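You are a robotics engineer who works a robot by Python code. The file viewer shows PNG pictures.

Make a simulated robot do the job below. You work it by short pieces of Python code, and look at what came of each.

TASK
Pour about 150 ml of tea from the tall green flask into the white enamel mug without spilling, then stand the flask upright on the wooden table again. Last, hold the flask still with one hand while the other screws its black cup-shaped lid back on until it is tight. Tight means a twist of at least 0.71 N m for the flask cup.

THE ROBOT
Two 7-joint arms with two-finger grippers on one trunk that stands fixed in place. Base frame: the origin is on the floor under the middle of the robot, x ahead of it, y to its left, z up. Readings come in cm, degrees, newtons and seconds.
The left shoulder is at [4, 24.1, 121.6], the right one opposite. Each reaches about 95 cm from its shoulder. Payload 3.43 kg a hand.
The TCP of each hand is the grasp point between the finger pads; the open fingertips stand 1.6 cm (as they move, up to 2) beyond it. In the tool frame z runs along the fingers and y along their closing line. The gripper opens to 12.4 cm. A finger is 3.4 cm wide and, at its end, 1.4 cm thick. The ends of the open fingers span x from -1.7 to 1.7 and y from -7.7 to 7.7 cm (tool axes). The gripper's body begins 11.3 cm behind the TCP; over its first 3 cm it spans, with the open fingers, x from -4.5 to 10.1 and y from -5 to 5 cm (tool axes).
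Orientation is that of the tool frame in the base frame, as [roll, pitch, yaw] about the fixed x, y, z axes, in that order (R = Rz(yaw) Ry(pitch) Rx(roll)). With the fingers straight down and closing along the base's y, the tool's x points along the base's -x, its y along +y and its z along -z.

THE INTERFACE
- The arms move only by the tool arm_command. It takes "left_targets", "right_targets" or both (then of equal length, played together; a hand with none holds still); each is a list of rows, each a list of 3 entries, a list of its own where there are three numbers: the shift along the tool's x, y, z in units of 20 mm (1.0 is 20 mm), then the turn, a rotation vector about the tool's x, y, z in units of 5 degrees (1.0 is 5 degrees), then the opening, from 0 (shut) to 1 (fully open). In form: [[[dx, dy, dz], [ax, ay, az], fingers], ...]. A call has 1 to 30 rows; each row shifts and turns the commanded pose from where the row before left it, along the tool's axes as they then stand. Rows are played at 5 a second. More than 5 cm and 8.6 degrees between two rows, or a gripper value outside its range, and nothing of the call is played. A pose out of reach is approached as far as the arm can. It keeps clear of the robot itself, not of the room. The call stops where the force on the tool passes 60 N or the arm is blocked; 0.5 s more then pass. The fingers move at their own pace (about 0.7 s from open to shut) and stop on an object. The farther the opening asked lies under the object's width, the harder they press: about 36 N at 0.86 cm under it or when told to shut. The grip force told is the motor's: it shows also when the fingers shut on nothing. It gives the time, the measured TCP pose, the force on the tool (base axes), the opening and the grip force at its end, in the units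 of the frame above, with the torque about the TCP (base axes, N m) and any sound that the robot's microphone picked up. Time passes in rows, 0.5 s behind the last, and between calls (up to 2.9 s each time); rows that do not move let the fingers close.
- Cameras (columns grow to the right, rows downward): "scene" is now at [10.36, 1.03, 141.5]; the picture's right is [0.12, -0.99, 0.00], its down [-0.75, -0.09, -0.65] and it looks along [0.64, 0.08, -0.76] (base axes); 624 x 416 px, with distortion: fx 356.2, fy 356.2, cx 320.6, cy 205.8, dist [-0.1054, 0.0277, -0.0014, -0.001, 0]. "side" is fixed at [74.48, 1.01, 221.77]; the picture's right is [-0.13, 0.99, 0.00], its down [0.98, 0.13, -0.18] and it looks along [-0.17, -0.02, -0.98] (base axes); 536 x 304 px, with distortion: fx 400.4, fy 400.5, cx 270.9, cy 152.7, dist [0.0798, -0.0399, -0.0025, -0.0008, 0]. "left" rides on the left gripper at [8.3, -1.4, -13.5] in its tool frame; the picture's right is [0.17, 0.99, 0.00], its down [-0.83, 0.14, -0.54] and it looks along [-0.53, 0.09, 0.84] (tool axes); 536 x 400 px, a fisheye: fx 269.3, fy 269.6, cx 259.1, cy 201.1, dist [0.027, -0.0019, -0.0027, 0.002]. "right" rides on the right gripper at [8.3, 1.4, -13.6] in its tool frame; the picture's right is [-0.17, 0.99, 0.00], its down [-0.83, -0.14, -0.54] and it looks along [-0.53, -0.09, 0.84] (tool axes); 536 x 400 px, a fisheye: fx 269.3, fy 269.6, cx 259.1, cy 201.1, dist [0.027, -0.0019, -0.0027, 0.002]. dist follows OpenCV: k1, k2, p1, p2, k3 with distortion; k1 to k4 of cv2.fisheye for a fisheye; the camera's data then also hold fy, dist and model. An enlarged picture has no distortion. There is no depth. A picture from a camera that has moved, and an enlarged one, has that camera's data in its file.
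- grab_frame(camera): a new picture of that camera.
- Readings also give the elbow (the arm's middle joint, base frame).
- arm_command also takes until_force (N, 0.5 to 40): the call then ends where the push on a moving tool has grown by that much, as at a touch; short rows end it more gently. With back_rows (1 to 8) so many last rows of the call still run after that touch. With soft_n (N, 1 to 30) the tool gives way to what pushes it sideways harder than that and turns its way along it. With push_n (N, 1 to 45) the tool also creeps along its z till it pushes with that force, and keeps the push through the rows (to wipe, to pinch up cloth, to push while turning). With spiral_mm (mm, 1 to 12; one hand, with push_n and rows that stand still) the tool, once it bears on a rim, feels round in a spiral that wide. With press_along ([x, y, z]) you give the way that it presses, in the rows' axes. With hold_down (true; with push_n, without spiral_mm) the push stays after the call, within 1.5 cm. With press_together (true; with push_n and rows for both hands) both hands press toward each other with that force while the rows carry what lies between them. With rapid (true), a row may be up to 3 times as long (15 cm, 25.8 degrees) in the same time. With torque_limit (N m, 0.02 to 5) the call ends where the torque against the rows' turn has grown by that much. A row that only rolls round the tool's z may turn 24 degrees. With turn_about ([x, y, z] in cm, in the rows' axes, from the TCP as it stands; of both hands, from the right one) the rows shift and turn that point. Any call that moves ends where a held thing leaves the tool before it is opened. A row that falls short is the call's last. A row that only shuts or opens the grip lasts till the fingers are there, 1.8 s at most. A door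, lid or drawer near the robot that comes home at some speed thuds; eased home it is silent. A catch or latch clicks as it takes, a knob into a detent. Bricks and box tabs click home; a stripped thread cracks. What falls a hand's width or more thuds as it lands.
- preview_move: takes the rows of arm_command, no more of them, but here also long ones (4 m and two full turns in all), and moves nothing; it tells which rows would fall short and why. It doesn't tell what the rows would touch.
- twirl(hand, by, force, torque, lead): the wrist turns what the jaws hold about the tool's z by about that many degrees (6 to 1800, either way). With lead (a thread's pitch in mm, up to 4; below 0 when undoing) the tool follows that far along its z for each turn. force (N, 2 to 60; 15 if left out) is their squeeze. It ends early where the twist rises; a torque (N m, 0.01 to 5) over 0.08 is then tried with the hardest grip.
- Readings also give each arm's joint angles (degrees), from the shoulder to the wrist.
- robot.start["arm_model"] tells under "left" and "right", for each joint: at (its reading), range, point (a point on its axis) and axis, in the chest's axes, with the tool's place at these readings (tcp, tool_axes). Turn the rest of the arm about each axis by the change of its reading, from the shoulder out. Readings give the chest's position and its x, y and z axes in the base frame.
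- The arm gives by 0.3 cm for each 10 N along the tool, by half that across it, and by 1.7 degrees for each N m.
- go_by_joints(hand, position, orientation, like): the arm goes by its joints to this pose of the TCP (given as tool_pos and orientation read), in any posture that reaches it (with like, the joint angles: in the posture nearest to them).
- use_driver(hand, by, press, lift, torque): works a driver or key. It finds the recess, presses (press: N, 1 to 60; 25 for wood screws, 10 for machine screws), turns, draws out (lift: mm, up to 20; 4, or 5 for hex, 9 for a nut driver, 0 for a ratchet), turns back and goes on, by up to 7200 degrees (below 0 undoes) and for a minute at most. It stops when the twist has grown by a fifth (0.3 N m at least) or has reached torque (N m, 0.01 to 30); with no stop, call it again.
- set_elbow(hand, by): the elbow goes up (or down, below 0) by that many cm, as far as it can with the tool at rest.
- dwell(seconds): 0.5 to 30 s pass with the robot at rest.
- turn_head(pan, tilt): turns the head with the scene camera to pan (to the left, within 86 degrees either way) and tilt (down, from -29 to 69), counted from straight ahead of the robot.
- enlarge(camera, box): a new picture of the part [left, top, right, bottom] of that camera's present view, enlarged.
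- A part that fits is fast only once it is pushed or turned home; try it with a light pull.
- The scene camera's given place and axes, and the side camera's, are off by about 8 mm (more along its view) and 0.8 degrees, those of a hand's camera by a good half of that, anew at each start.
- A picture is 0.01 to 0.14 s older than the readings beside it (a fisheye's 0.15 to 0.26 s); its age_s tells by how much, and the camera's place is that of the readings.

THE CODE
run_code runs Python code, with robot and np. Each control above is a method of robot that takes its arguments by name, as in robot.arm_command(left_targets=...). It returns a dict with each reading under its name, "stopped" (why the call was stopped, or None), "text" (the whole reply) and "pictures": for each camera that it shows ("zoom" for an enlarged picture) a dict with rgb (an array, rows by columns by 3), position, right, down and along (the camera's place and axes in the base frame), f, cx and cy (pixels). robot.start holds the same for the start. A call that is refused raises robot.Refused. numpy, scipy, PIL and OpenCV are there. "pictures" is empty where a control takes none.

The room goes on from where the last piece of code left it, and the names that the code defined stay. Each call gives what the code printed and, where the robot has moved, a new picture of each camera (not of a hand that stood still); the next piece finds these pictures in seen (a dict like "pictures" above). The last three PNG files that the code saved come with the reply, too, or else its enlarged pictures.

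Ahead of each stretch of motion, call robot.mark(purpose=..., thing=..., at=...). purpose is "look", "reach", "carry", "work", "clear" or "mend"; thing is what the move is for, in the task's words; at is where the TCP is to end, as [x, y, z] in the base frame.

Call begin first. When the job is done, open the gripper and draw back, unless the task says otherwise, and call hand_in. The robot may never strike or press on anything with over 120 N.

Request:
begin()

```text
The code runs in /workdir/runs/start0.
time_s: 0.0
left_tool_pos: [30.16, 15.49, 127.12]
left_orientation: [-179.9, 0.0, -180.0]
left_wrist_force: [0.9, -0.2, -0.7]
left_torque: [0.02, 0.02, -0.04]
left_width: 12.4
left_gripper_force: 0.0
left_joint angles: [117.4, 39.7, -64.3, 119.2, -108.1, 149.1, -147.2]
left_elbow: [29.91, 45.56, 136.81]
right_tool_pos: [30.89, -14.02, 119.97]
right_orientation: [179.9, 0.0, 179.8]
right_wrist_force: [-0.2, 0.4, 0.5]
right_torque: [0.02, 0.02, 0.0]
right_width: 12.39
right_gripper_force: 0.0
right_joint angles: [118.3, 42.1, -76.7, 127.3, -97.5, 126.1, -132.9]
right_elbow: [29.39, -46.28, 136.0]
chest position: [-0.01, 0.1, 121.63]
chest axes: [[1.0, 0.0, 0.0], [0.0, 1.0, 0.0], [0.0, 0.0, 1.0]]
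head pan, tilt: [7.1, 49.5]
at 0 s; pictures: scene, right, left, side
```

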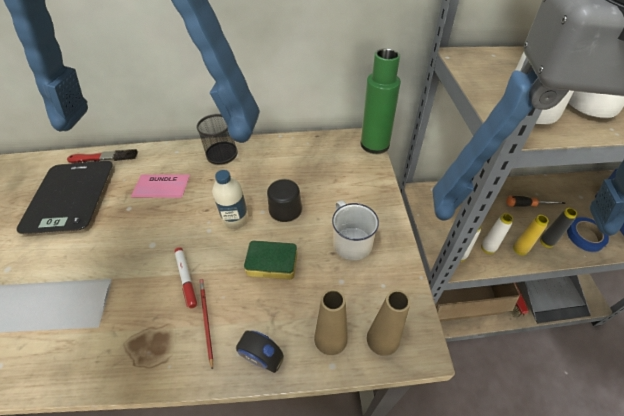

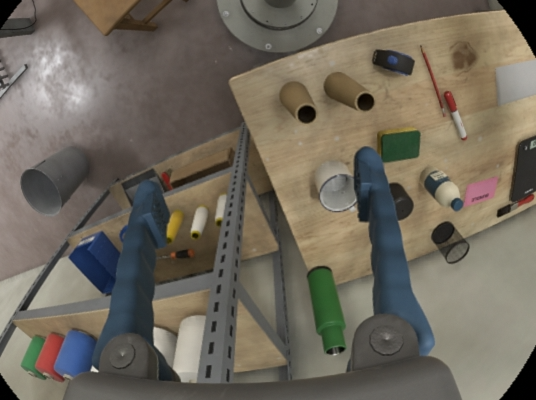

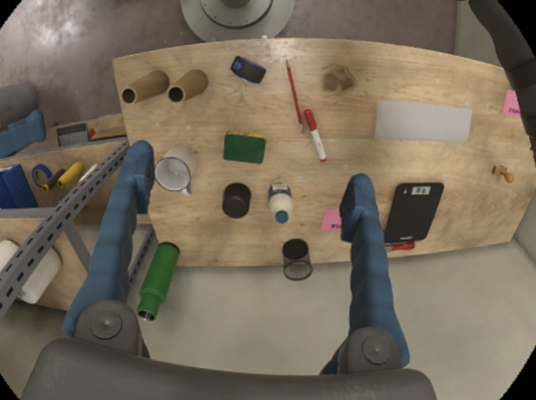

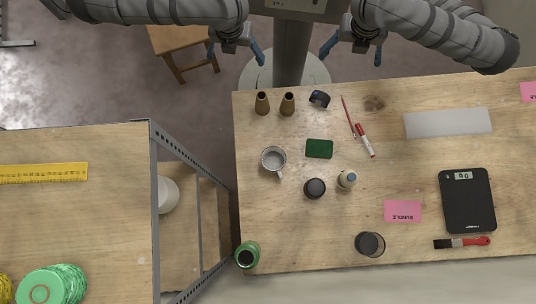

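```python
import cv2, json
from PIL import Image
print(robot.start.keys())
for k,v in robot.start['pictures'].items():
    print(k,{a:(b if a!='rgb' else b.shape) for a,b in v.items()})
print(robot.start['arm_model'])
def save(p,name,scale=1):
    im=Image.fromarray(np.asarray(p['rgb']).astype(np.uint8))
    if scale!=1: im=im.resize((int(im.width*scale),int(im.height*scale)),Image.LANCZOS)
    im.save(name)
z1=robot.enlarge(camera='scene',box=[330,35,440,165])['pictures']['zoom'];save(z1,'z1.png')
z2=robot.enlarge(camera='scene',box=[255,165,395,270])['pictures']['zoom'];save(z2,'z2.png')
z3=robot.enlarge(camera='side',box=[215,135,365,285])['pictures']['zoom'];save(z3,'z3.png')
print({a:(b if a!='rgb' else b.shape) for a,b in z1.items()})
```

```text
dict_keys(['stopped', 'text', 'time_s', 'left_tool_pos', 'left_orientation', 'left_wrist_force', 'left_torque', 'left_width', 'left_gripper_force', 'left_joint angles', 'left_elbow', 'right_tool_pos', 'right_orientation', 'right_wrist_force', 'right_torque', 'right_width', 'right_gripper_force', 'right_joint angles', 'right_elbow', 'chest position', 'chest axes', 'head pan, tilt', 'pictures', 'arm_model'])
scene {'position': array([ 10.36,   1.03, 141.5 ]), 'right': array([ 0.1228, -0.9924,  0.    ]), 'down': array([-0.7546, -0.0933, -0.6495]), 'along': array([ 0.6446,  0.0797, -0.7604]), 'f': 356.2, 'cx': 320.6, 'cy': 205.8, 'fy': 356.2, 'dist': array([-0.1054,  0.0277, -0.0014, -0.001 ,  0.    ]), 'model': 'radial', 'age_s': 0.034, 'rgb': (416, 624, 3)}
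right {'position': array([ 22.73, -12.67, 133.44]), 'right': array([0.1688, 0.9856, 0.0013]), 'down': array([ 0.8302, -0.1429,  0.5389]), 'along': array([ 0.5313, -0.0899, -0.8424]), 'f': 269.3, 'cx': 259.1, 'cy': 201.1, 'fy': 269.6, 'dist': array([ 0.027 , -0.0019, -0.0027,  0.002 ]), 'model': 'fisheye', 'age_s': 0.205, 'rgb': (400, 536, 3)}
left {'position': array([ 21.8 ,  14.15, 140.75]), 'right': array([-1.666e-01,  9.861e-01, -6.000e-04]), 'down': array([0.8309, 0.1406, 0.5384]), 'along': array([ 0.5309,  0.0892, -0.8427]), 'f': 269.3, 'cx': 259.1, 'cy': 201.1, 'fy': 269.6, 'dist': array([ 0.027 , -0.0019, -0.0027,  0.002 ]), 'model': 'fisheye', 'age_s': 0.246, 'rgb': (400, 536, 3)}
side {'position': array([ 74.48,   1.01, 221.77]), 'right': array([-0.1293,  0.9916,  0.    ]), 'down': array([ 0.9762,  0.1273, -0.1755]), 'along': array([-0.174 , -0.0227, -0.9845]), 'f': 400.4, 'cx': 270.9, 'cy': 152.7, 'fy': 400.5, 'dist': array([ 0.0798, -0.0399, -0.0025, -0.0008,  0.    ]), 'model': 'radial', 'age_s': 0.054, 'rgb': (304, 536, 3)}
{'left': {'at': [117.39, 39.7, -64.31, 119.24, -108.11, 149.1, -147.19], 'range': [[-66.0, 170.0], [-23.0, 147.0], [-147.0, 147.0], [2.0, 144.0], [-164.0, 164.0], [-164.0, 164.0], [-172.0, 172.0]], 'point': [[4.0, 16.83, 0.0], [4.0, 24.12, 0.0], [11.51, 31.14, 3.89], [29.99, 45.36, 14.99], [31.68, 36.28, 21.15], [30.28, 15.53, 30.06], [30.28, 15.52, 24.56]], 'axis': [[0.0, -1.0, 0.0], [-0.4601, 0.0, 0.8879], [-0.6831, -0.6388, -0.354], [0.6605, -0.3335, -0.6728], [0.0616, 0.917, -0.3941], [0.469, 0.7285, 0.4993], [0.0003, 0.0009, 1.0]], 'slides': [False, False, False, False, False, False, False], 'tcp': [30.27, 15.51, 5.56], 'tool_axes': [[-1.0, -0.0006, 0.0003], [-0.0006, 1.0, -0.0009], [-0.0003, -0.0009, -1.0]]}, 'right': {'at': [118.33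, 42.06, -76.69, 127.3, -97.49, 126.11, -132.86], 'range': [[-66.0, 170.0], [-23.0, 147.0], [-147.0, 147.0], [2.0, 144.0], [-164.0, 164.0], [-164.0, 164.0], [-172.0, 172.0]], 'point': [[4.0, -16.84, 0.0], [4.0, -24.13, 0.0], [11.18, -31.49, 3.87], [29.39, -46.41, 14.5], [31.61, -36.26, 18.41], [31.01, -14.07, 22.79], [31.01, -14.06, 17.29]], 'axis': [[0.0, -1.0, 0.0], [0.4745, 0.0, -0.8803], [0.6535, -0.6699, 0.3523], [-0.5975, -0.1709, 0.7835], [-0.0264, 0.9807, 0.1937], [-0.6339, 0.5914, -0.4984], [-0.0008, 0.0021, -1.0]], 'slides': [False, False, False, False, False, False, False], 'tcp': [30.99, -14.02, -1.71], 'tool_axes': [[-1.0, 0.0021, 0.0008], [0.0021, 1.0, 0.0021], [-0.0008, 0.0021, -1.0]]}}
{'position': array([ 10.36,   1.03, 141.5 ]), 'right': array([ 0.1228, -0.9924,  0.    ]), 'down': array([-0.7546, -0.0933, -0.6495]), 'along': array([ 0.6446,  0.0797, -0.7604]), 'f': 1085.5, 'cx': 108.9, 'cy': 538.2, 'age_s': 0.034, 'rgb': (414, 624, 3)}
at 0 s; pictures: z1.png, z2.png, z3.png
```

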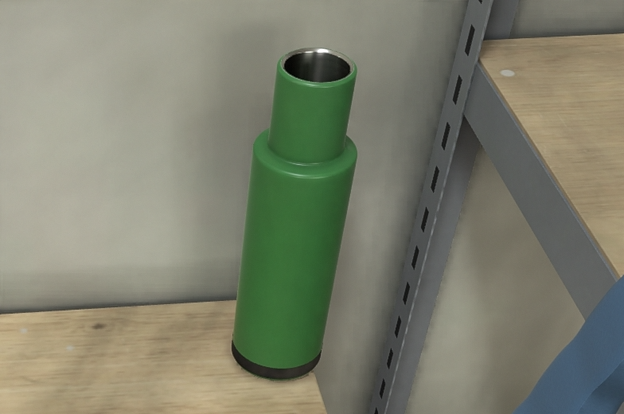

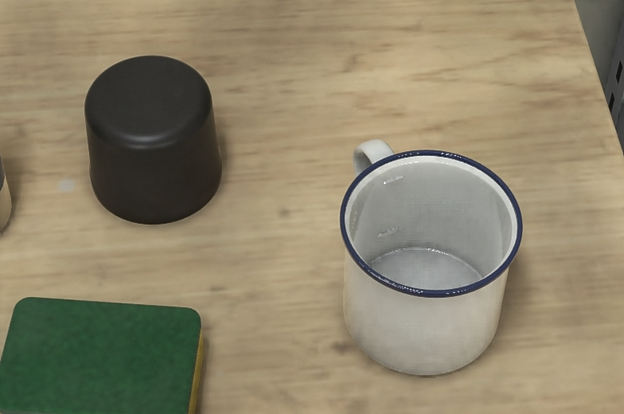

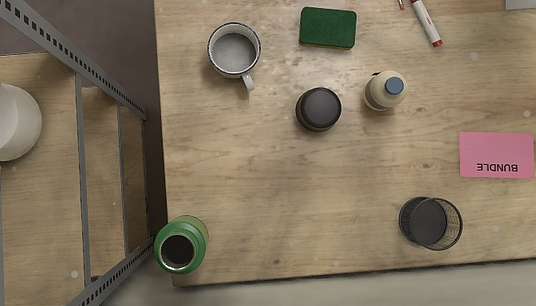

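```python
from scipy.spatial.transform import Rotation as Rot
from scipy.optimize import least_squares
def Kof(p): return np.array([[p['f'],0,p['cx']],[0,p.get('fy',p['f']),p['cy']],[0,0,1.]])
def Rc(p): return np.array([p['right'],p['down'],p['along']],float)
def ray(p,uv):
    uv=np.array(uv,float).reshape(-1,1,2)
    if p.get('model')=='fisheye': n=cv2.fisheye.undistortPoints(uv,Kof(p),np.array(p['dist']))
    elif p.get('dist') is not None: n=cv2.undistortPoints(uv,Kof(p),np.array(p['dist']))
    else: n=cv2.undistortPoints(uv,Kof(p),None)
    n=n.reshape(-1,2); d=np.c_[n,np.ones(len(n))]@Rc(p)
    d/=np.linalg.norm(d,axis=1)[:,None]
    return d if len(d)>1 else d[0]
def proj(p,X):
    X=np.array(X,float).reshape(-1,3); c=(X-p['position'])@Rc(p).T
    if p.get('model')=='fisheye': uv,_=cv2.fisheye.projectPoints(c.reshape(-1,1,3),np.zeros(3),np.zeros(3),Kof(p),np.array(p['dist']))
    else: uv,_=cv2.projectPoints(c.reshape(-1,1,3),np.zeros(3),np.zeros(3),Kof(p),np.array(p['dist']) if p.get('dist') is not None else None)
    return uv.reshape(-1,2)
def onz(p,uv,z):
    d=np.atleast_2d(ray(p,uv)); t=(z-p['position'][2])/d[:,2]; r=p['position']+d*t[:,None]
    return r if len(r)>1 else r[0]
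def tri(obs):
    A=np.zeros((3,3));b=np.zeros(3)
    for p,uv in obs:
        d=ray(p,uv);M=np.eye(3)-np.outer(d,d);A+=M;b+=M@p['position']
    X=np.linalg.solve(A,b)
    return X,[round(float(np.linalg.norm(np.cross(X-p['position'],ray(p,uv)))),2) for p,uv in obs]
S=robot.start['pictures']
def zoom(cam,box,name=None,scale=1):
    z=robot.enlarge(camera=cam,box=box)['pictures']['zoom']
    if name: save(z,name,scale)
    return z
np.set_printoptions(precision=2,suppress=True,linewidth=150)
print('flask top',tri([(S['scene'],(387,53)),(S['side'],(246,258)),(S['left'],(147,316)),(S['right'],(335,350))]))
print('mug rim',tri([(S['scene'],(355.5,221)),(S['side'],(273,158)),(S['left'],(172,174)),(S['right'],(339,193))]))
print('lid top',tri([(S['scene'],(284,191)),(S['side'],(315,188)),(S['left'],(235,206))]))
print('corner',tri([(S['scene'],(455,375)),(S['side'],(232,91)),(S['left'],(112,59)),(S['right'],(229,79))]))
print('pencil tip',tri([(S['scene'],(212,369)),(S['side'],(341,95)),(S['left'],(287,60)),(S['right'],(420,44))]))
a=zoom('side',[222,235,272,280],'a.png',2)
b=zoom('left',[120,235,200,325],'b.png',2)
c=zoom('right',[285,260,365,360],'c.png',2)
```

```text
flask top (array([ 84.61,  -4.66, 105.26]), [0.96, 0.07, 0.82, 0.4])
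mug rim (array([52.34, -0.97, 87.56]), [0.79, 0.22, 0.83, 0.25])
lid top (array([60.25, 14.61, 85.27]), [0.89, 0.39, 0.93])
corner (array([ 28.01, -19.43,  79.93]), [0.52, 0.35, 0.79, 0.07])
pencil tip (array([24.34, 20.7 , 79.85]), [0.5, 0.38, 0.72, 0.07])
at 0 s; pictures: a.png, b.png, c.png
```

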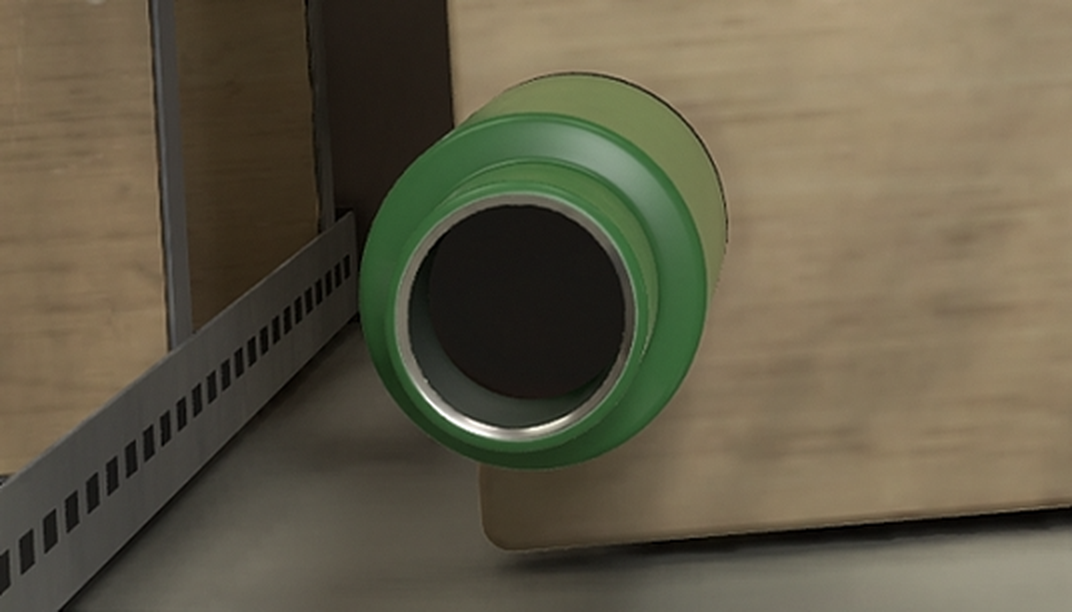

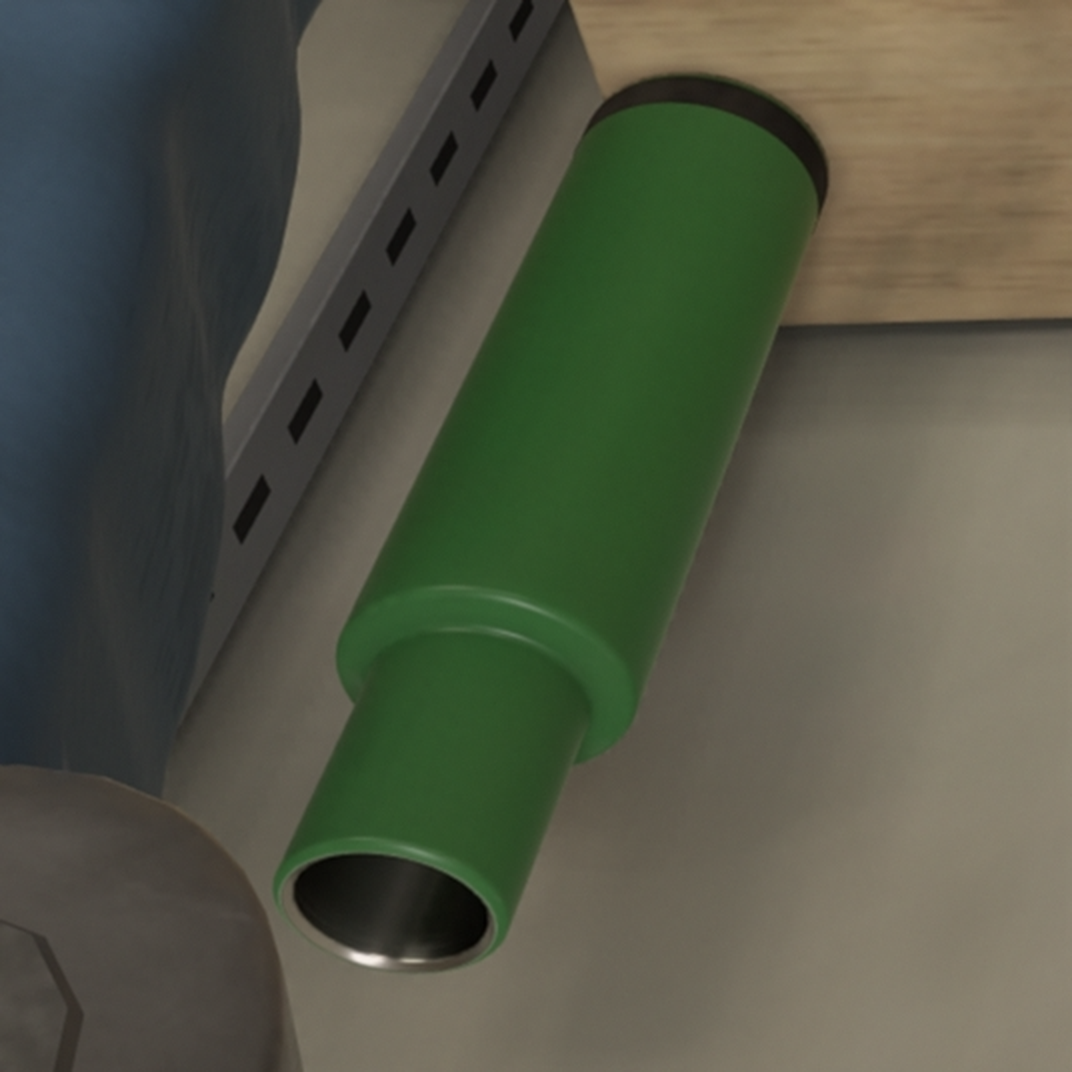

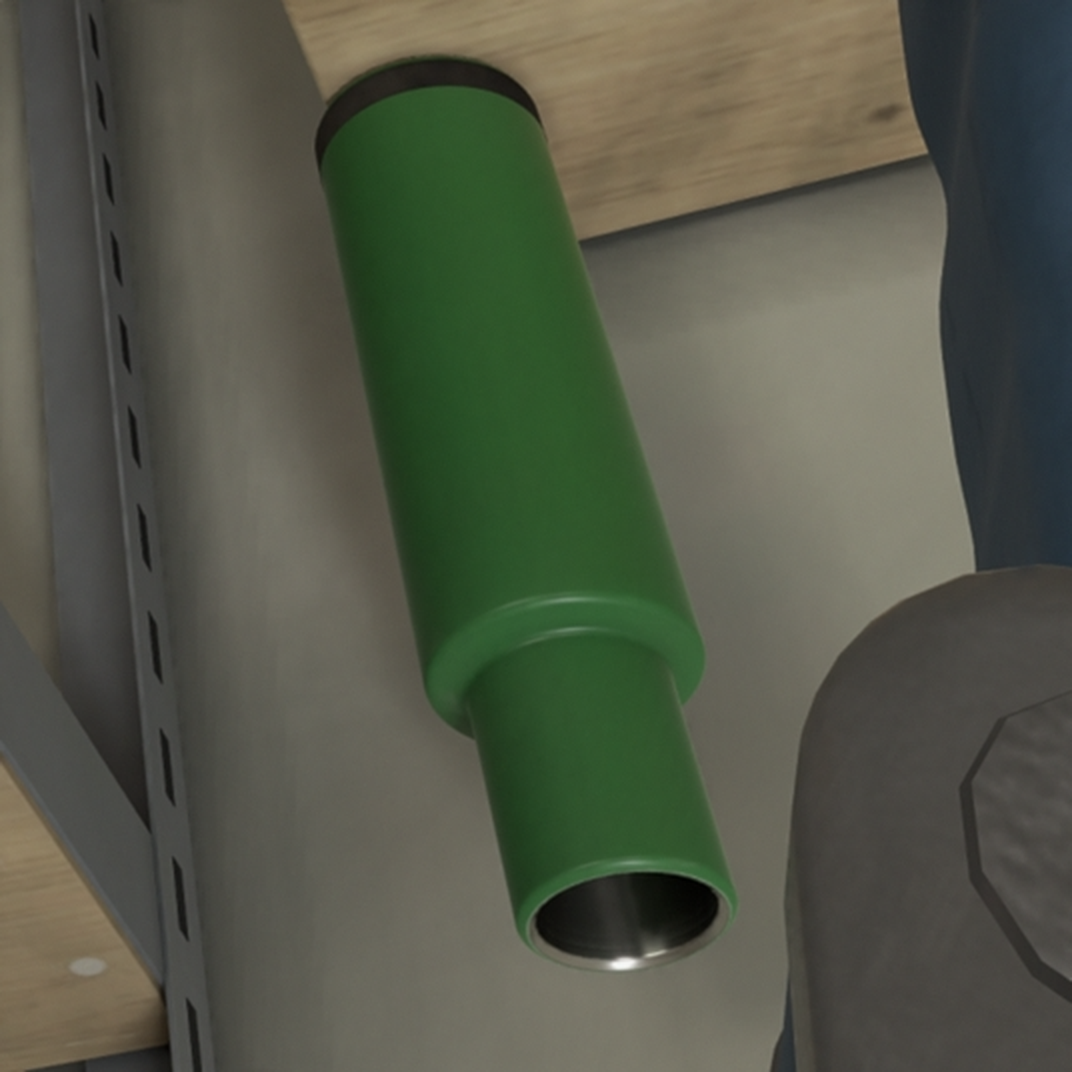

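```python
def tiles(cam,x0,y0,x1,y1,w,h):
    out=[]
    for x in np.linspace(x0,x1-w,int(np.ceil((x1-x0)/(w*0.85)))):
        for y in np.linspace(y0,y1-h,int(np.ceil((y1-y0)/(h*0.85)))):
            out.append(zoom(cam,[int(x),int(y),int(x+w),int(y+h)]))
    return out
import time
t=time.time()
T={}
T['scene']=tiles('scene',0,110,470,416,180,120)
T['side']=tiles('side',225,70,536,285,125,71)
T['left']=tiles('left',105,35,450,275,130,130)
T['right']=tiles('right',225,10,536,285,130,130)
print(time.time()-t,{k:len(v) for k,v in T.items()})
res=0.08
xs=np.arange(95,15,-res); ys=np.arange(65,-25,-res)
GX,GY=np.meshgrid(xs,ys,indexing='ij')
def ortho(tl,z):
    P=np.stack([GX,GY,np.full_like(GX,z)],-1)
    img=np.zeros(GX.shape+(3,),np.uint8); best=np.full(GX.shape,0.)
    for p in tl:
        c=(P-p['position'])@Rc(p).T
        u=(c[...,0]/c[...,2]*p['f']+p['cx']).astype(np.float32); v=(c[...,1]/c[...,2]*p['f']+p['cy']).astype(np.float32)
        H,W=p['rgb'].shape[:2]
        m=np.minimum(np.minimum(u,W-1-u),np.minimum(v,H-1-v))*(c[...,2]>0)
        w=cv2.remap(np.asarray(p['rgb']).astype(np.uint8),u,v,cv2.INTER_LINEAR)
        s=m>best; img[s]=w[s]; best[s]=m[s]
    return img
O={k:ortho(v,80) for k,v in T.items()}
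Image.fromarray(np.vstack([np.hstack([O['scene'],O['side']]),np.hstack([O['left'],O['right']])])).resize((1600,1422)).save('o.png')
print({k:v for k,v in T['left'][0].items() if k!='rgb'})
```

```text
34.90671396255493 {'scene': 12, 'side': 12, 'left': 12, 'right': 9}
{'position': array([ 21.8 ,  14.15, 140.75]), 'right': array([-0.17,  0.99, -0.  ]), 'down': array([0.83, 0.14, 0.54]), 'along': array([ 0.53,  0.09, -0.84]), 'f': 811.2, 'cx': 604.1, 'cy': 645.3, 'age_s': 0.246}
at 0 s; pictures: o.png
```

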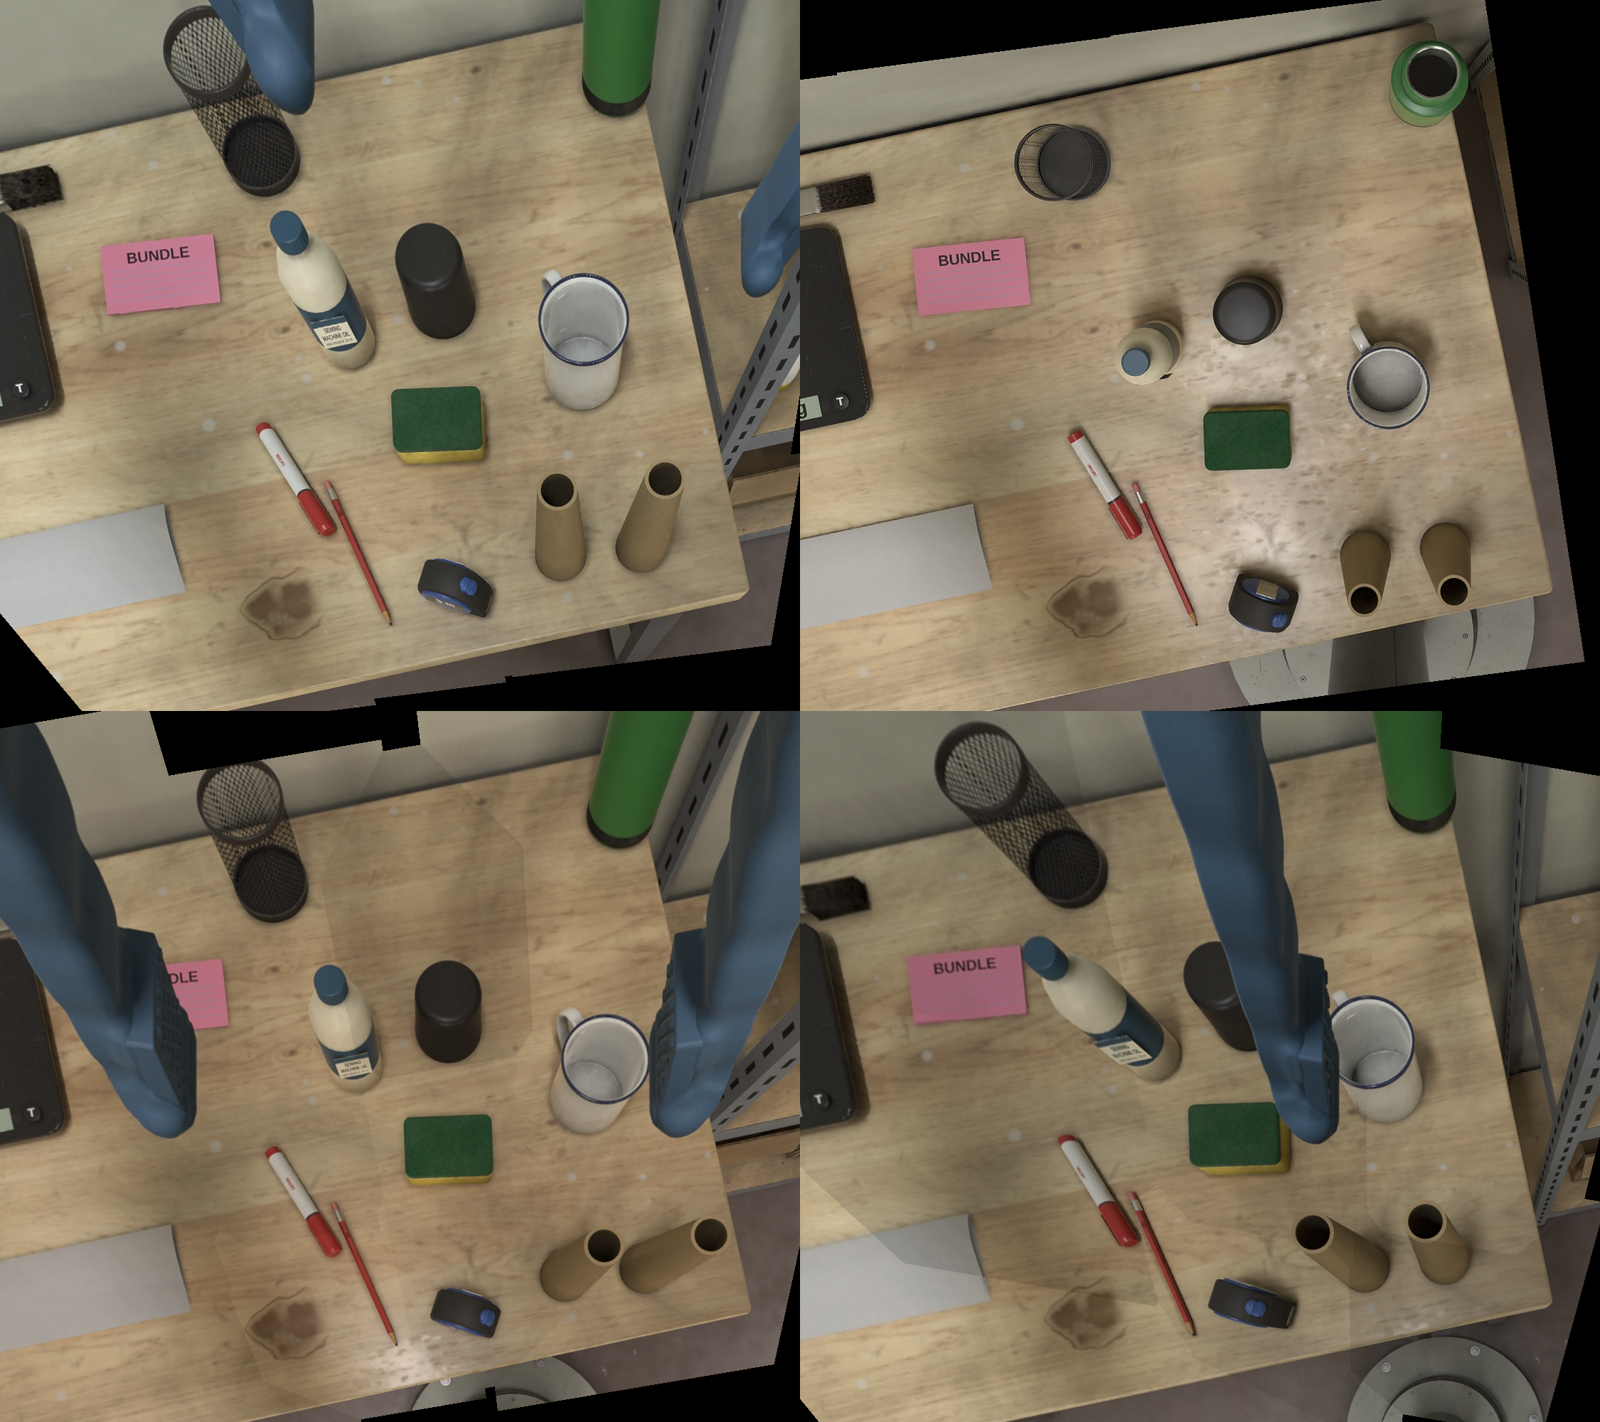

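```python
def hp(img):
    g=cv2.cvtColor(img,cv2.COLOR_RGB2GRAY).astype(np.float32)
    g=np.log(g+10)
    return cv2.GaussianBlur(g,(0,0),1.5)-cv2.GaussianBlur(g,(0,0),8)
def woodmask(img):
    h=cv2.cvtColor(img,cv2.COLOR_RGB2HSV)
    return (h[...,0]>8)&(h[...,0]<26)&(h[...,1]>50)&(h[...,1]<135)&(h[...,2]>85)
Hh={k:hp(v) for k,v in O.items()}; Mk={k:woodmask(v) for k,v in O.items()}
tracks=[]
w=28;sr=32
def sub(r,l):
    x,y=l
    if not(0<x<r.shape[1]-1 and 0<y<r.shape[0]-1): return None
    dx=(r[y,x-1]-r[y,x+1])/(2*(r[y,x-1]-2*r[y,x]+r[y,x+1])); dy=(r[y-1,x]-r[y+1,x])/(2*(r[y-1,x]-2*r[y,x]+r[y+1,x]))
    return x+dx,y+dy
for i in range(w+sr,len(xs)-w-sr,40):
    for j in range(w+sr,len(ys)-w-sr,40):
        if Mk['scene'][i-w-6:i+w+6,j-w-6:j+w+6].mean()<0.98: continue
        tp=Hh['scene'][i-w:i+w,j-w:j+w]; tr={'scene':(i,j)}
        for k in ['side','left','right']:
            r=cv2.matchTemplate(np.clip(Hh[k][i-w-sr:i+w+sr,j-w-sr:j+w+sr],-.1,.1),tp,cv2.TM_CCOEFF_NORMED)
            _,m,_,l=cv2.minMaxLoc(r)
            s=sub(r,l)
            if m>0.7 and s: tr[k]=(i+s[1]-sr,j+s[0]-sr)
        if len(tr)>2: tracks.append({k:np.array([95-v[0]*res,65-v[1]*res,80]) for k,v in tr.items()})
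print(len(tracks),{k:sum(k in t for t in tracks) for k in O})
cams=['scene','side','left','right']
def unit(v): return v/np.linalg.norm(v,axis=-1,keepdims=True)
# extra 3D points (ray directions, nominal)
extra=[{'scene':ray(z1,(317.5,66)),'side':ray(a,(517/2,316/2)),'left':ray(b,(391/2,910/2)),'right':ray(c,(628/2,919/2))}]
def resid(x,ret=False):
    C={k:(S[k]['position']+x[6*i:6*i+3],Rot.from_rotvec(np.radians(x[6*i+3:6*i+6])).as_matrix()) for i,k in enumerate(cams)}
    zt=x[24]; r=[]
    for t in tracks:
        P=[]
        for k,v in t.items():
            d=C[k][1]@(v-S[k]['position']); P.append(C[k][0]+d*(zt-C[k][0][2])/d[2])
        P=np.array(P); r+=list(((P-P.mean(0))[:,:2]/0.05).ravel())
    Xs=[]
    for e in extra:
        A=np.zeros((3,3));bb=np.zeros(3)
        for k,d in e.items():
            d=C[k][1]@d;M=np.eye(3)-np.outer(d,d);A+=M;bb+=M@C[k][0]
        X=np.linalg.solve(A,bb);Xs.append(X)
        for k,d in e.items(): r+=list(np.cross(X-C[k][0],C[k][1]@d)/0.05)
    n=len(r)
    for i,k in enumerate(cams):
        s=1 if i<2 else .55
        loc=Rc(S[k])@x[6*i:6*i+3]
        r+=list(loc/(np.array([.5,.5,.9])*s))+list(x[6*i+3:6*i+6]/(0.5*s))
    if ret: return C,Xs,np.array(r[:n])
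    return np.array(r)
sol=least_squares(resid,np.r_[np.zeros(24),80.],loss='soft_l1',f_scale=2)
C,Xs,rr=resid(sol.x,True)
print(sol.x[:24].reshape(4,6),sol.x[24],Xs,np.std(rr)*.05)
cov=np.linalg.inv(sol.jac.T@sol.jac);print(np.sqrt(np.diag(cov)))
```

```text
159 {'scene': 159, 'side': 148, 'left': 133, 'right': 123}
[[  2.22  -0.47  -0.69   0.19   0.41  -0.31]
 [ -9.6   -0.53 -13.89   0.27  -0.25  -0.04]
 [  0.42  -1.85  -0.35  -0.35  -0.37  -0.27]
 [ -0.09   2.22   0.79   0.08   0.21   0.06]] 89.9107330465207 [array([ 73.81,  -3.95, 110.91])] 0.08064772447665675
[0.58 0.45 0.39 0.04 0.04 0.18 1.99 0.47 3.34 0.1  0.1  0.18 0.29 0.74 0.39 0.05 0.06 0.18 0.29 0.67 0.42 0.03 0.04 0.18 2.33]
at 0 s; pictures: none, as the robot has not moved
```

```python
def resid(x,ret=False):
    C={k:(S[k]['position']+x[6*i:6*i+3],Rot.from_rotvec(np.radians(x[6*i+3:6*i+6])).as_matrix()) for i,k in enumerate(cams)}
    zt=x[24]; r=[]; te=[]
    sc=(np.mean([C[k][0][2] for k in cams])-zt)/(np.mean([S[k]['position'][2] for k in cams])-80)
    for t in tracks:
        P=[]
        for k,v in t.items():
            d=C[k][1]@(v-S[k]['position']); P.append(C[k][0]+d*(zt-C[k][0][2])/d[2])
        P=np.array(P); e=(P-P.mean(0))[:,:2]/sc; r+=list((e/0.1).ravel()); te.append(np.abs(e).max())
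    Xs=[]
    for e in extra:
        A=np.zeros((3,3));bb=np.zeros(3)
        for k,d in e.items():
            d=C[k][1]@d;M=np.eye(3)-np.outer(d,d);A+=M;bb+=M@C[k][0]
        X=np.linalg.solve(A,bb);Xs.append(X)
        for k,d in e.items(): r+=list(np.cross(X-C[k][0],C[k][1]@d)/0.05/sc)
    n=len(r)
    for i,k in enumerate(cams):
        s=1 if i<2 else .55
        loc=Rc(S[k])@x[6*i:6*i+3]
        r+=list(loc/(np.array([.5,.5,.9])*s))+list(x[6*i+3:6*i+6]/(0.5*s))
    if ret: return C,Xs,np.array(r[:n]),np.array(te)
    return np.array(r)
x=np.r_[np.zeros(24),80.]
for th in [0.5,0.15,0.08,1]:
    sol=least_squares(resid,x); x=sol.x
    C,Xs,rr,te=resid(x,True); tracks=[t for t,e in zip(tracks,te) if e<th]
print(len(tracks),sol.x[:24].reshape(4,6),sol.x[24],Xs,np.std(rr)*.1,rr[-12:]*.05)
cov=np.linalg.inv(sol.jac.T@sol.jac);print(np.sqrt(np.diag(cov)))
```

```text
144 [[ 0.23 -0.54 -0.32  0.17  0.4  -0.15]
 [-0.7  -0.39  0.28  0.24 -0.2   0.13]
 [ 0.33  0.4  -0.12 -0.26 -0.43 -0.1 ]
 [ 0.05 -0.1  -0.19  0.08  0.22  0.23]] 79.82648116243134 [array([ 84.45,  -4.77, 105.13])] 0.018204558023030636 [-0.03  0.02 -0.06  0.04  0.    0.    0.01 -0.02  0.02  0.   -0.01  0.  ]
[0.24 0.19 0.28 0.06 0.06 0.17 0.43 0.3  0.67 0.11 0.13 0.16 0.22 0.2  0.27 0.08 0.08 0.16 0.22 0.2  0.28 0.05 0.06 0.16 0.54]
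at 0 s; pictures: none, as the robot has not moved
```

```python
CORR={}
def setcorr(x):
    for i,k in enumerate(cams):
        R0=Rc(S[k]); CORR[k]=(R0@x[6*i:6*i+3], R0@np.radians(x[6*i+3:6*i+6]))
setcorr(sol.x)
def fix(p,k):
    q=dict(p); R0=Rc(p); dt,dr=CORR[k]
    q['position']=np.array(p['position'])+R0.T@dt
    Rn=Rot.from_rotvec(R0.T@dr).as_matrix()
    for n in ['right','down','along']: q[n]=Rn@np.array(p[n])
    q['raw']=p;q['cam']=k
    return q
def Z(cam,box,name=None,scale=1): return fix(zoom(cam,box,name,scale),cam)
F={k:fix(S[k],k) for k in cams}
m1=Z('scene',[305,195,409,264],'m1.png',2)
m2=Z('left',[145,138,205,198],'m2.png',2)
m3=Z('side',[250,140,340,203],'m3.png',2)
```

```text
at 0 s; pictures: m1.png, m2.png, m3.png
```

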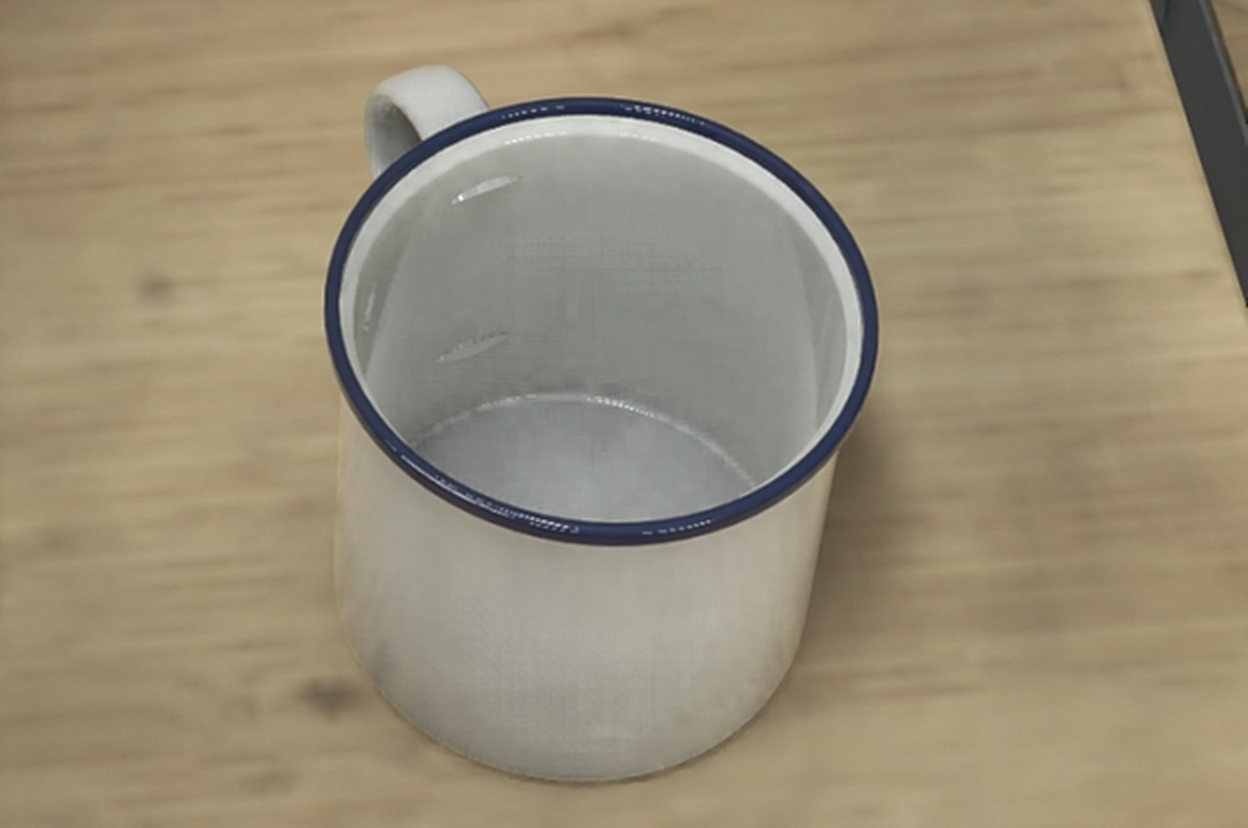

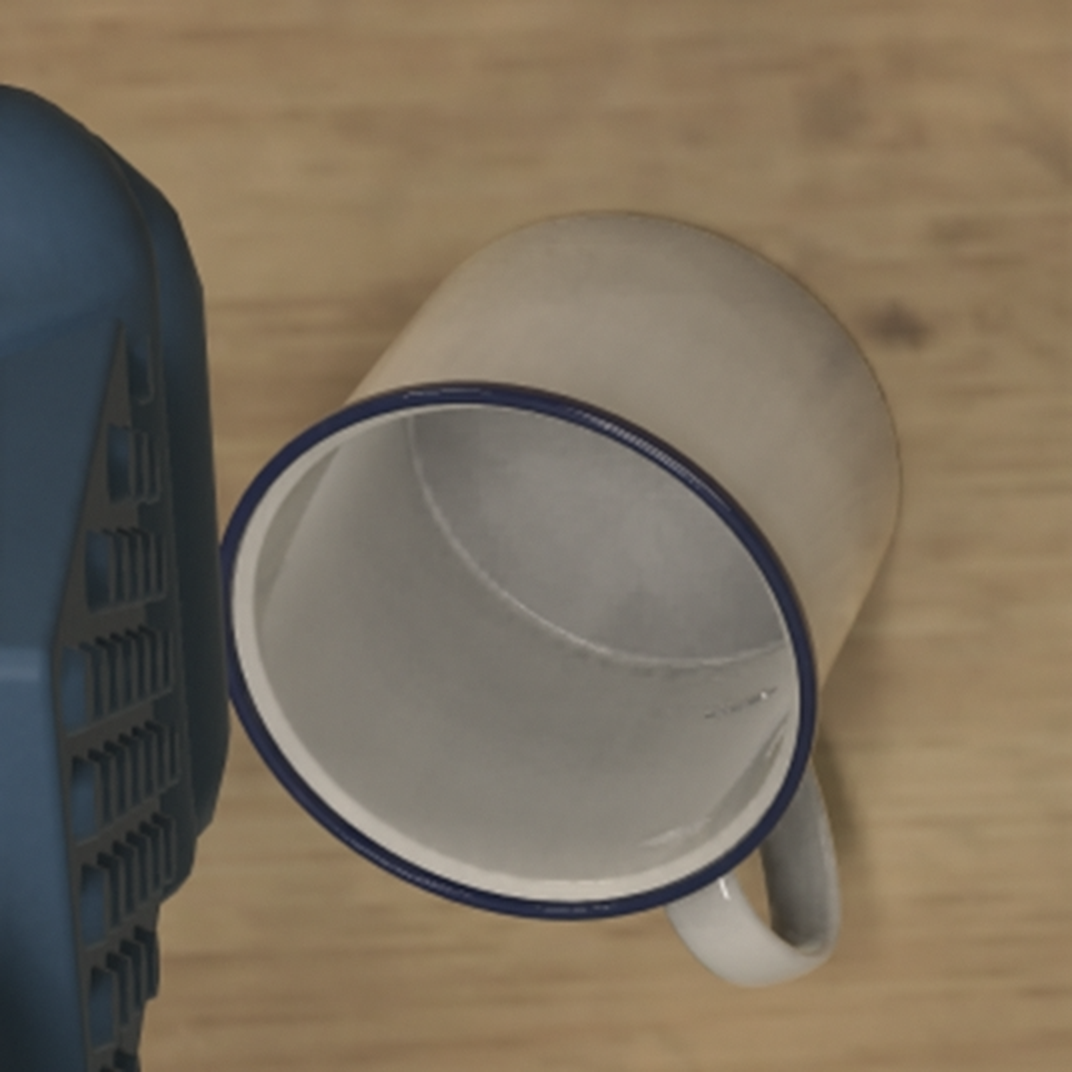

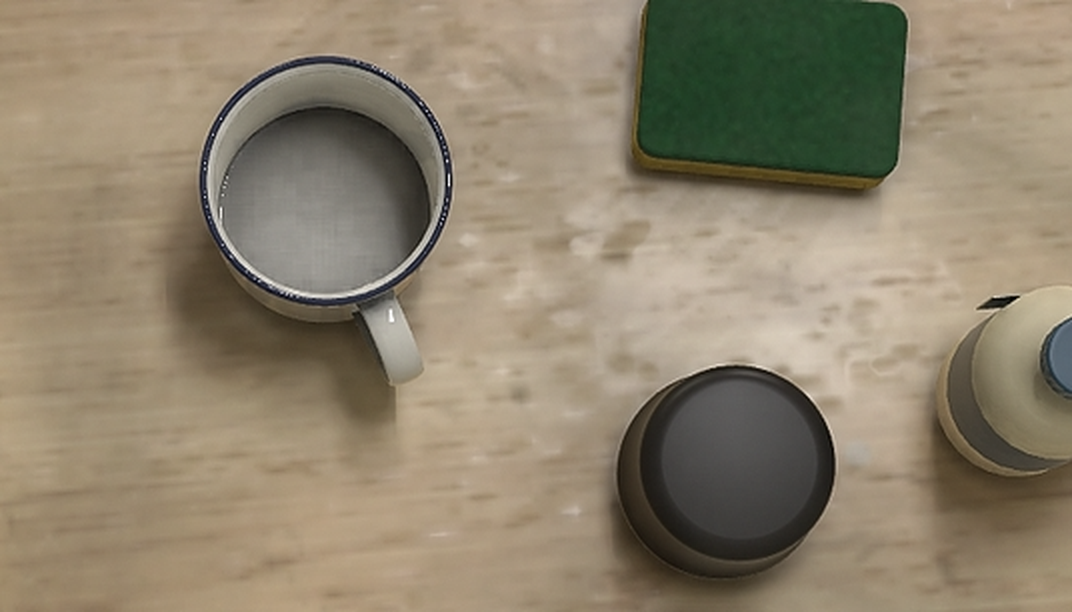

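```python
ZT=79.83
def fitcirc(obs,x0,fixd={}):
    def full(x):
        x=x.copy()
        for k,v in fixd.items(): x[k]=v
        return x
    def f(x):
        x=full(x);r=[]
        for p,uv in obs:
            P=np.atleast_2d(onz(p,uv,x[2])); r+=list(np.linalg.norm(P[:,:2]-x[:2],axis=1)-x[3])
        return np.array(r)
    s=least_squares(f,np.array(x0,float)); return full(s.x),np.std(s.fun)
def bluepts(p):
    im=np.asarray(p['rgb']).astype(int); m=(im[...,2]-im[...,0]>14)&(im[...,2]-im[...,1]>14)&(im[...,1]<70)
    v,u=np.nonzero(m); uv=np.c_[u,v].astype(float); P=onz(p,uv,87.4); d=np.linalg.norm(P[:,:2]-[52.2,-1.1],axis=1)
    return uv[(d>3.7)&(d<4.8)][::3]
MUG,e=fitcirc([(p,bluepts(p)) for p in (m1,m2,m3)],[52,-1,87.5,4.3]);print('rim',MUG,e)
h=lambda L:(np.array(L,float)-.5)/2
print('floor',fitcirc([(m1,h([(420,440),(470,410),(540,397),(620,402),(700,434),(752,485)])),(m2,h([(408,425),(428,505),(480,578),(560,637),(640,661),(720,662),(778,646)]))],[52,-1,80.5,3.7]))
print('floor side',fitcirc([(m3,h([(325,107),(245,140),(220,210),(430,205),(400,137)]))],[52,-1,80.5,3.7],{2:80.3}))
print('inner top',fitcirc([(m1,h([(355,300),(400,200),(580,133),(700,155),(800,225),(846,330)])),(m2,h([(255,610),(280,510),(320,765),(440,855),(570,880),(700,850),(783,720)]))],[52,-1,87,3.9]))
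def circ(c,r,n=72,R=np.eye(3)):
    t=np.linspace(0,2*np.pi,n); return np.array(c)+r*(np.c_[np.cos(t),np.sin(t),0*t]@R.T)
def overlay(p,curves,name=None,scale=2):
    im=cv2.resize(np.asarray(p['rgb']).astype(np.uint8),None,fx=scale,fy=scale,interpolation=cv2.INTER_CUBIC)
    for cu in curves:
        for u in (proj(p,cu)+.5)*scale-.5:
            if np.all(np.abs(u)<5000): cv2.circle(im,(int(round(u[0])),int(round(u[1]))),1,(255,0,0),-1)
    if name: Image.fromarray(im).save(name)
    return im
fa,fb,fc,fz1,fz2=fix(a,'side'),fix(b,'left'),fix(c,'right'),fix(z1,'scene'),fix(z2,'scene')
print('flask mouth inner',fitcirc([(fa,h([(408,316),(517,205),(625,316),(517,427)])),(fb,h([(293,885),(365,853),(489,925),(410,958)])),(fc,h([(535,930),(640,871),(720,908),(620,958)]))],[84,-5,105,2]))
print('flask base',fitcirc([(fb,h([(600,108),(680,75),(770,100),(828,175)])),(fc,h([(316,140),(360,80),(440,57),(520,85)])),(fz1,[(232,347),(250,372),(280,379),(310,371)])],[84,-5,80,3.7]))
FL=np.array([84.45,-4.77])
prof=[(0,3.7),(1.3,3.7),(18.6,3.65),(19.6,2.6),(25.0,2.6),(25.3,2.15)]
cur=[circ([*FL,ZT+z],r) for z,r in prof]
overlay(fz1,cur,'a.png');overlay(fb,cur,'b.png')
print('lid base',fitcirc([(fz2,[(90,175),(100,201),(125,218),(155,224),(190,216),(213,196),(222,168)]),(m3,h([(617,470),(640,535),(720,578),(780,558),(650,397)]))],[60,14,80,3.6]))
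print('lid top',fitcirc([(m3,h([(640,462),(737,365),(835,462),(737,560)]))],[60,14,85,3.3],{2:85}))
LID=np.array([60.1,14.5])
overlay(fz2,[circ([*LID,ZT],3.65),circ([*LID,ZT+5.3],3.3),circ([*LID,ZT+5.9],2.7)],'c.png')
```

```text
rim [52.41 -0.91 87.63  4.28] 0.060875462820565565
floor (array([52.54, -0.96, 79.96,  3.87]), np.float64(0.03372988417793947))
floor side (array([52.31, -0.86, 80.3 ,  3.87]), np.float64(0.029596918122696683))
inner top (array([52.42, -0.89, 87.36,  3.92]), np.float64(0.025400110738771554))
flask mouth inner (array([ 84.44,  -4.77, 105.06,   2.22]), np.float64(0.05652676597767741))
flask base (array([84.44, -4.79, 80.08,  3.77]), np.float64(0.031481707033699))
lid base (array([60.02, 14.63, 79.97,  3.73]), np.float64(0.04523031405074578))
lid top (array([60.01, 14.74, 85.  ,  3.43]), np.float64(0.0005380370247988797))
at 0 s; pictures: a.png, b.png, c.png
```

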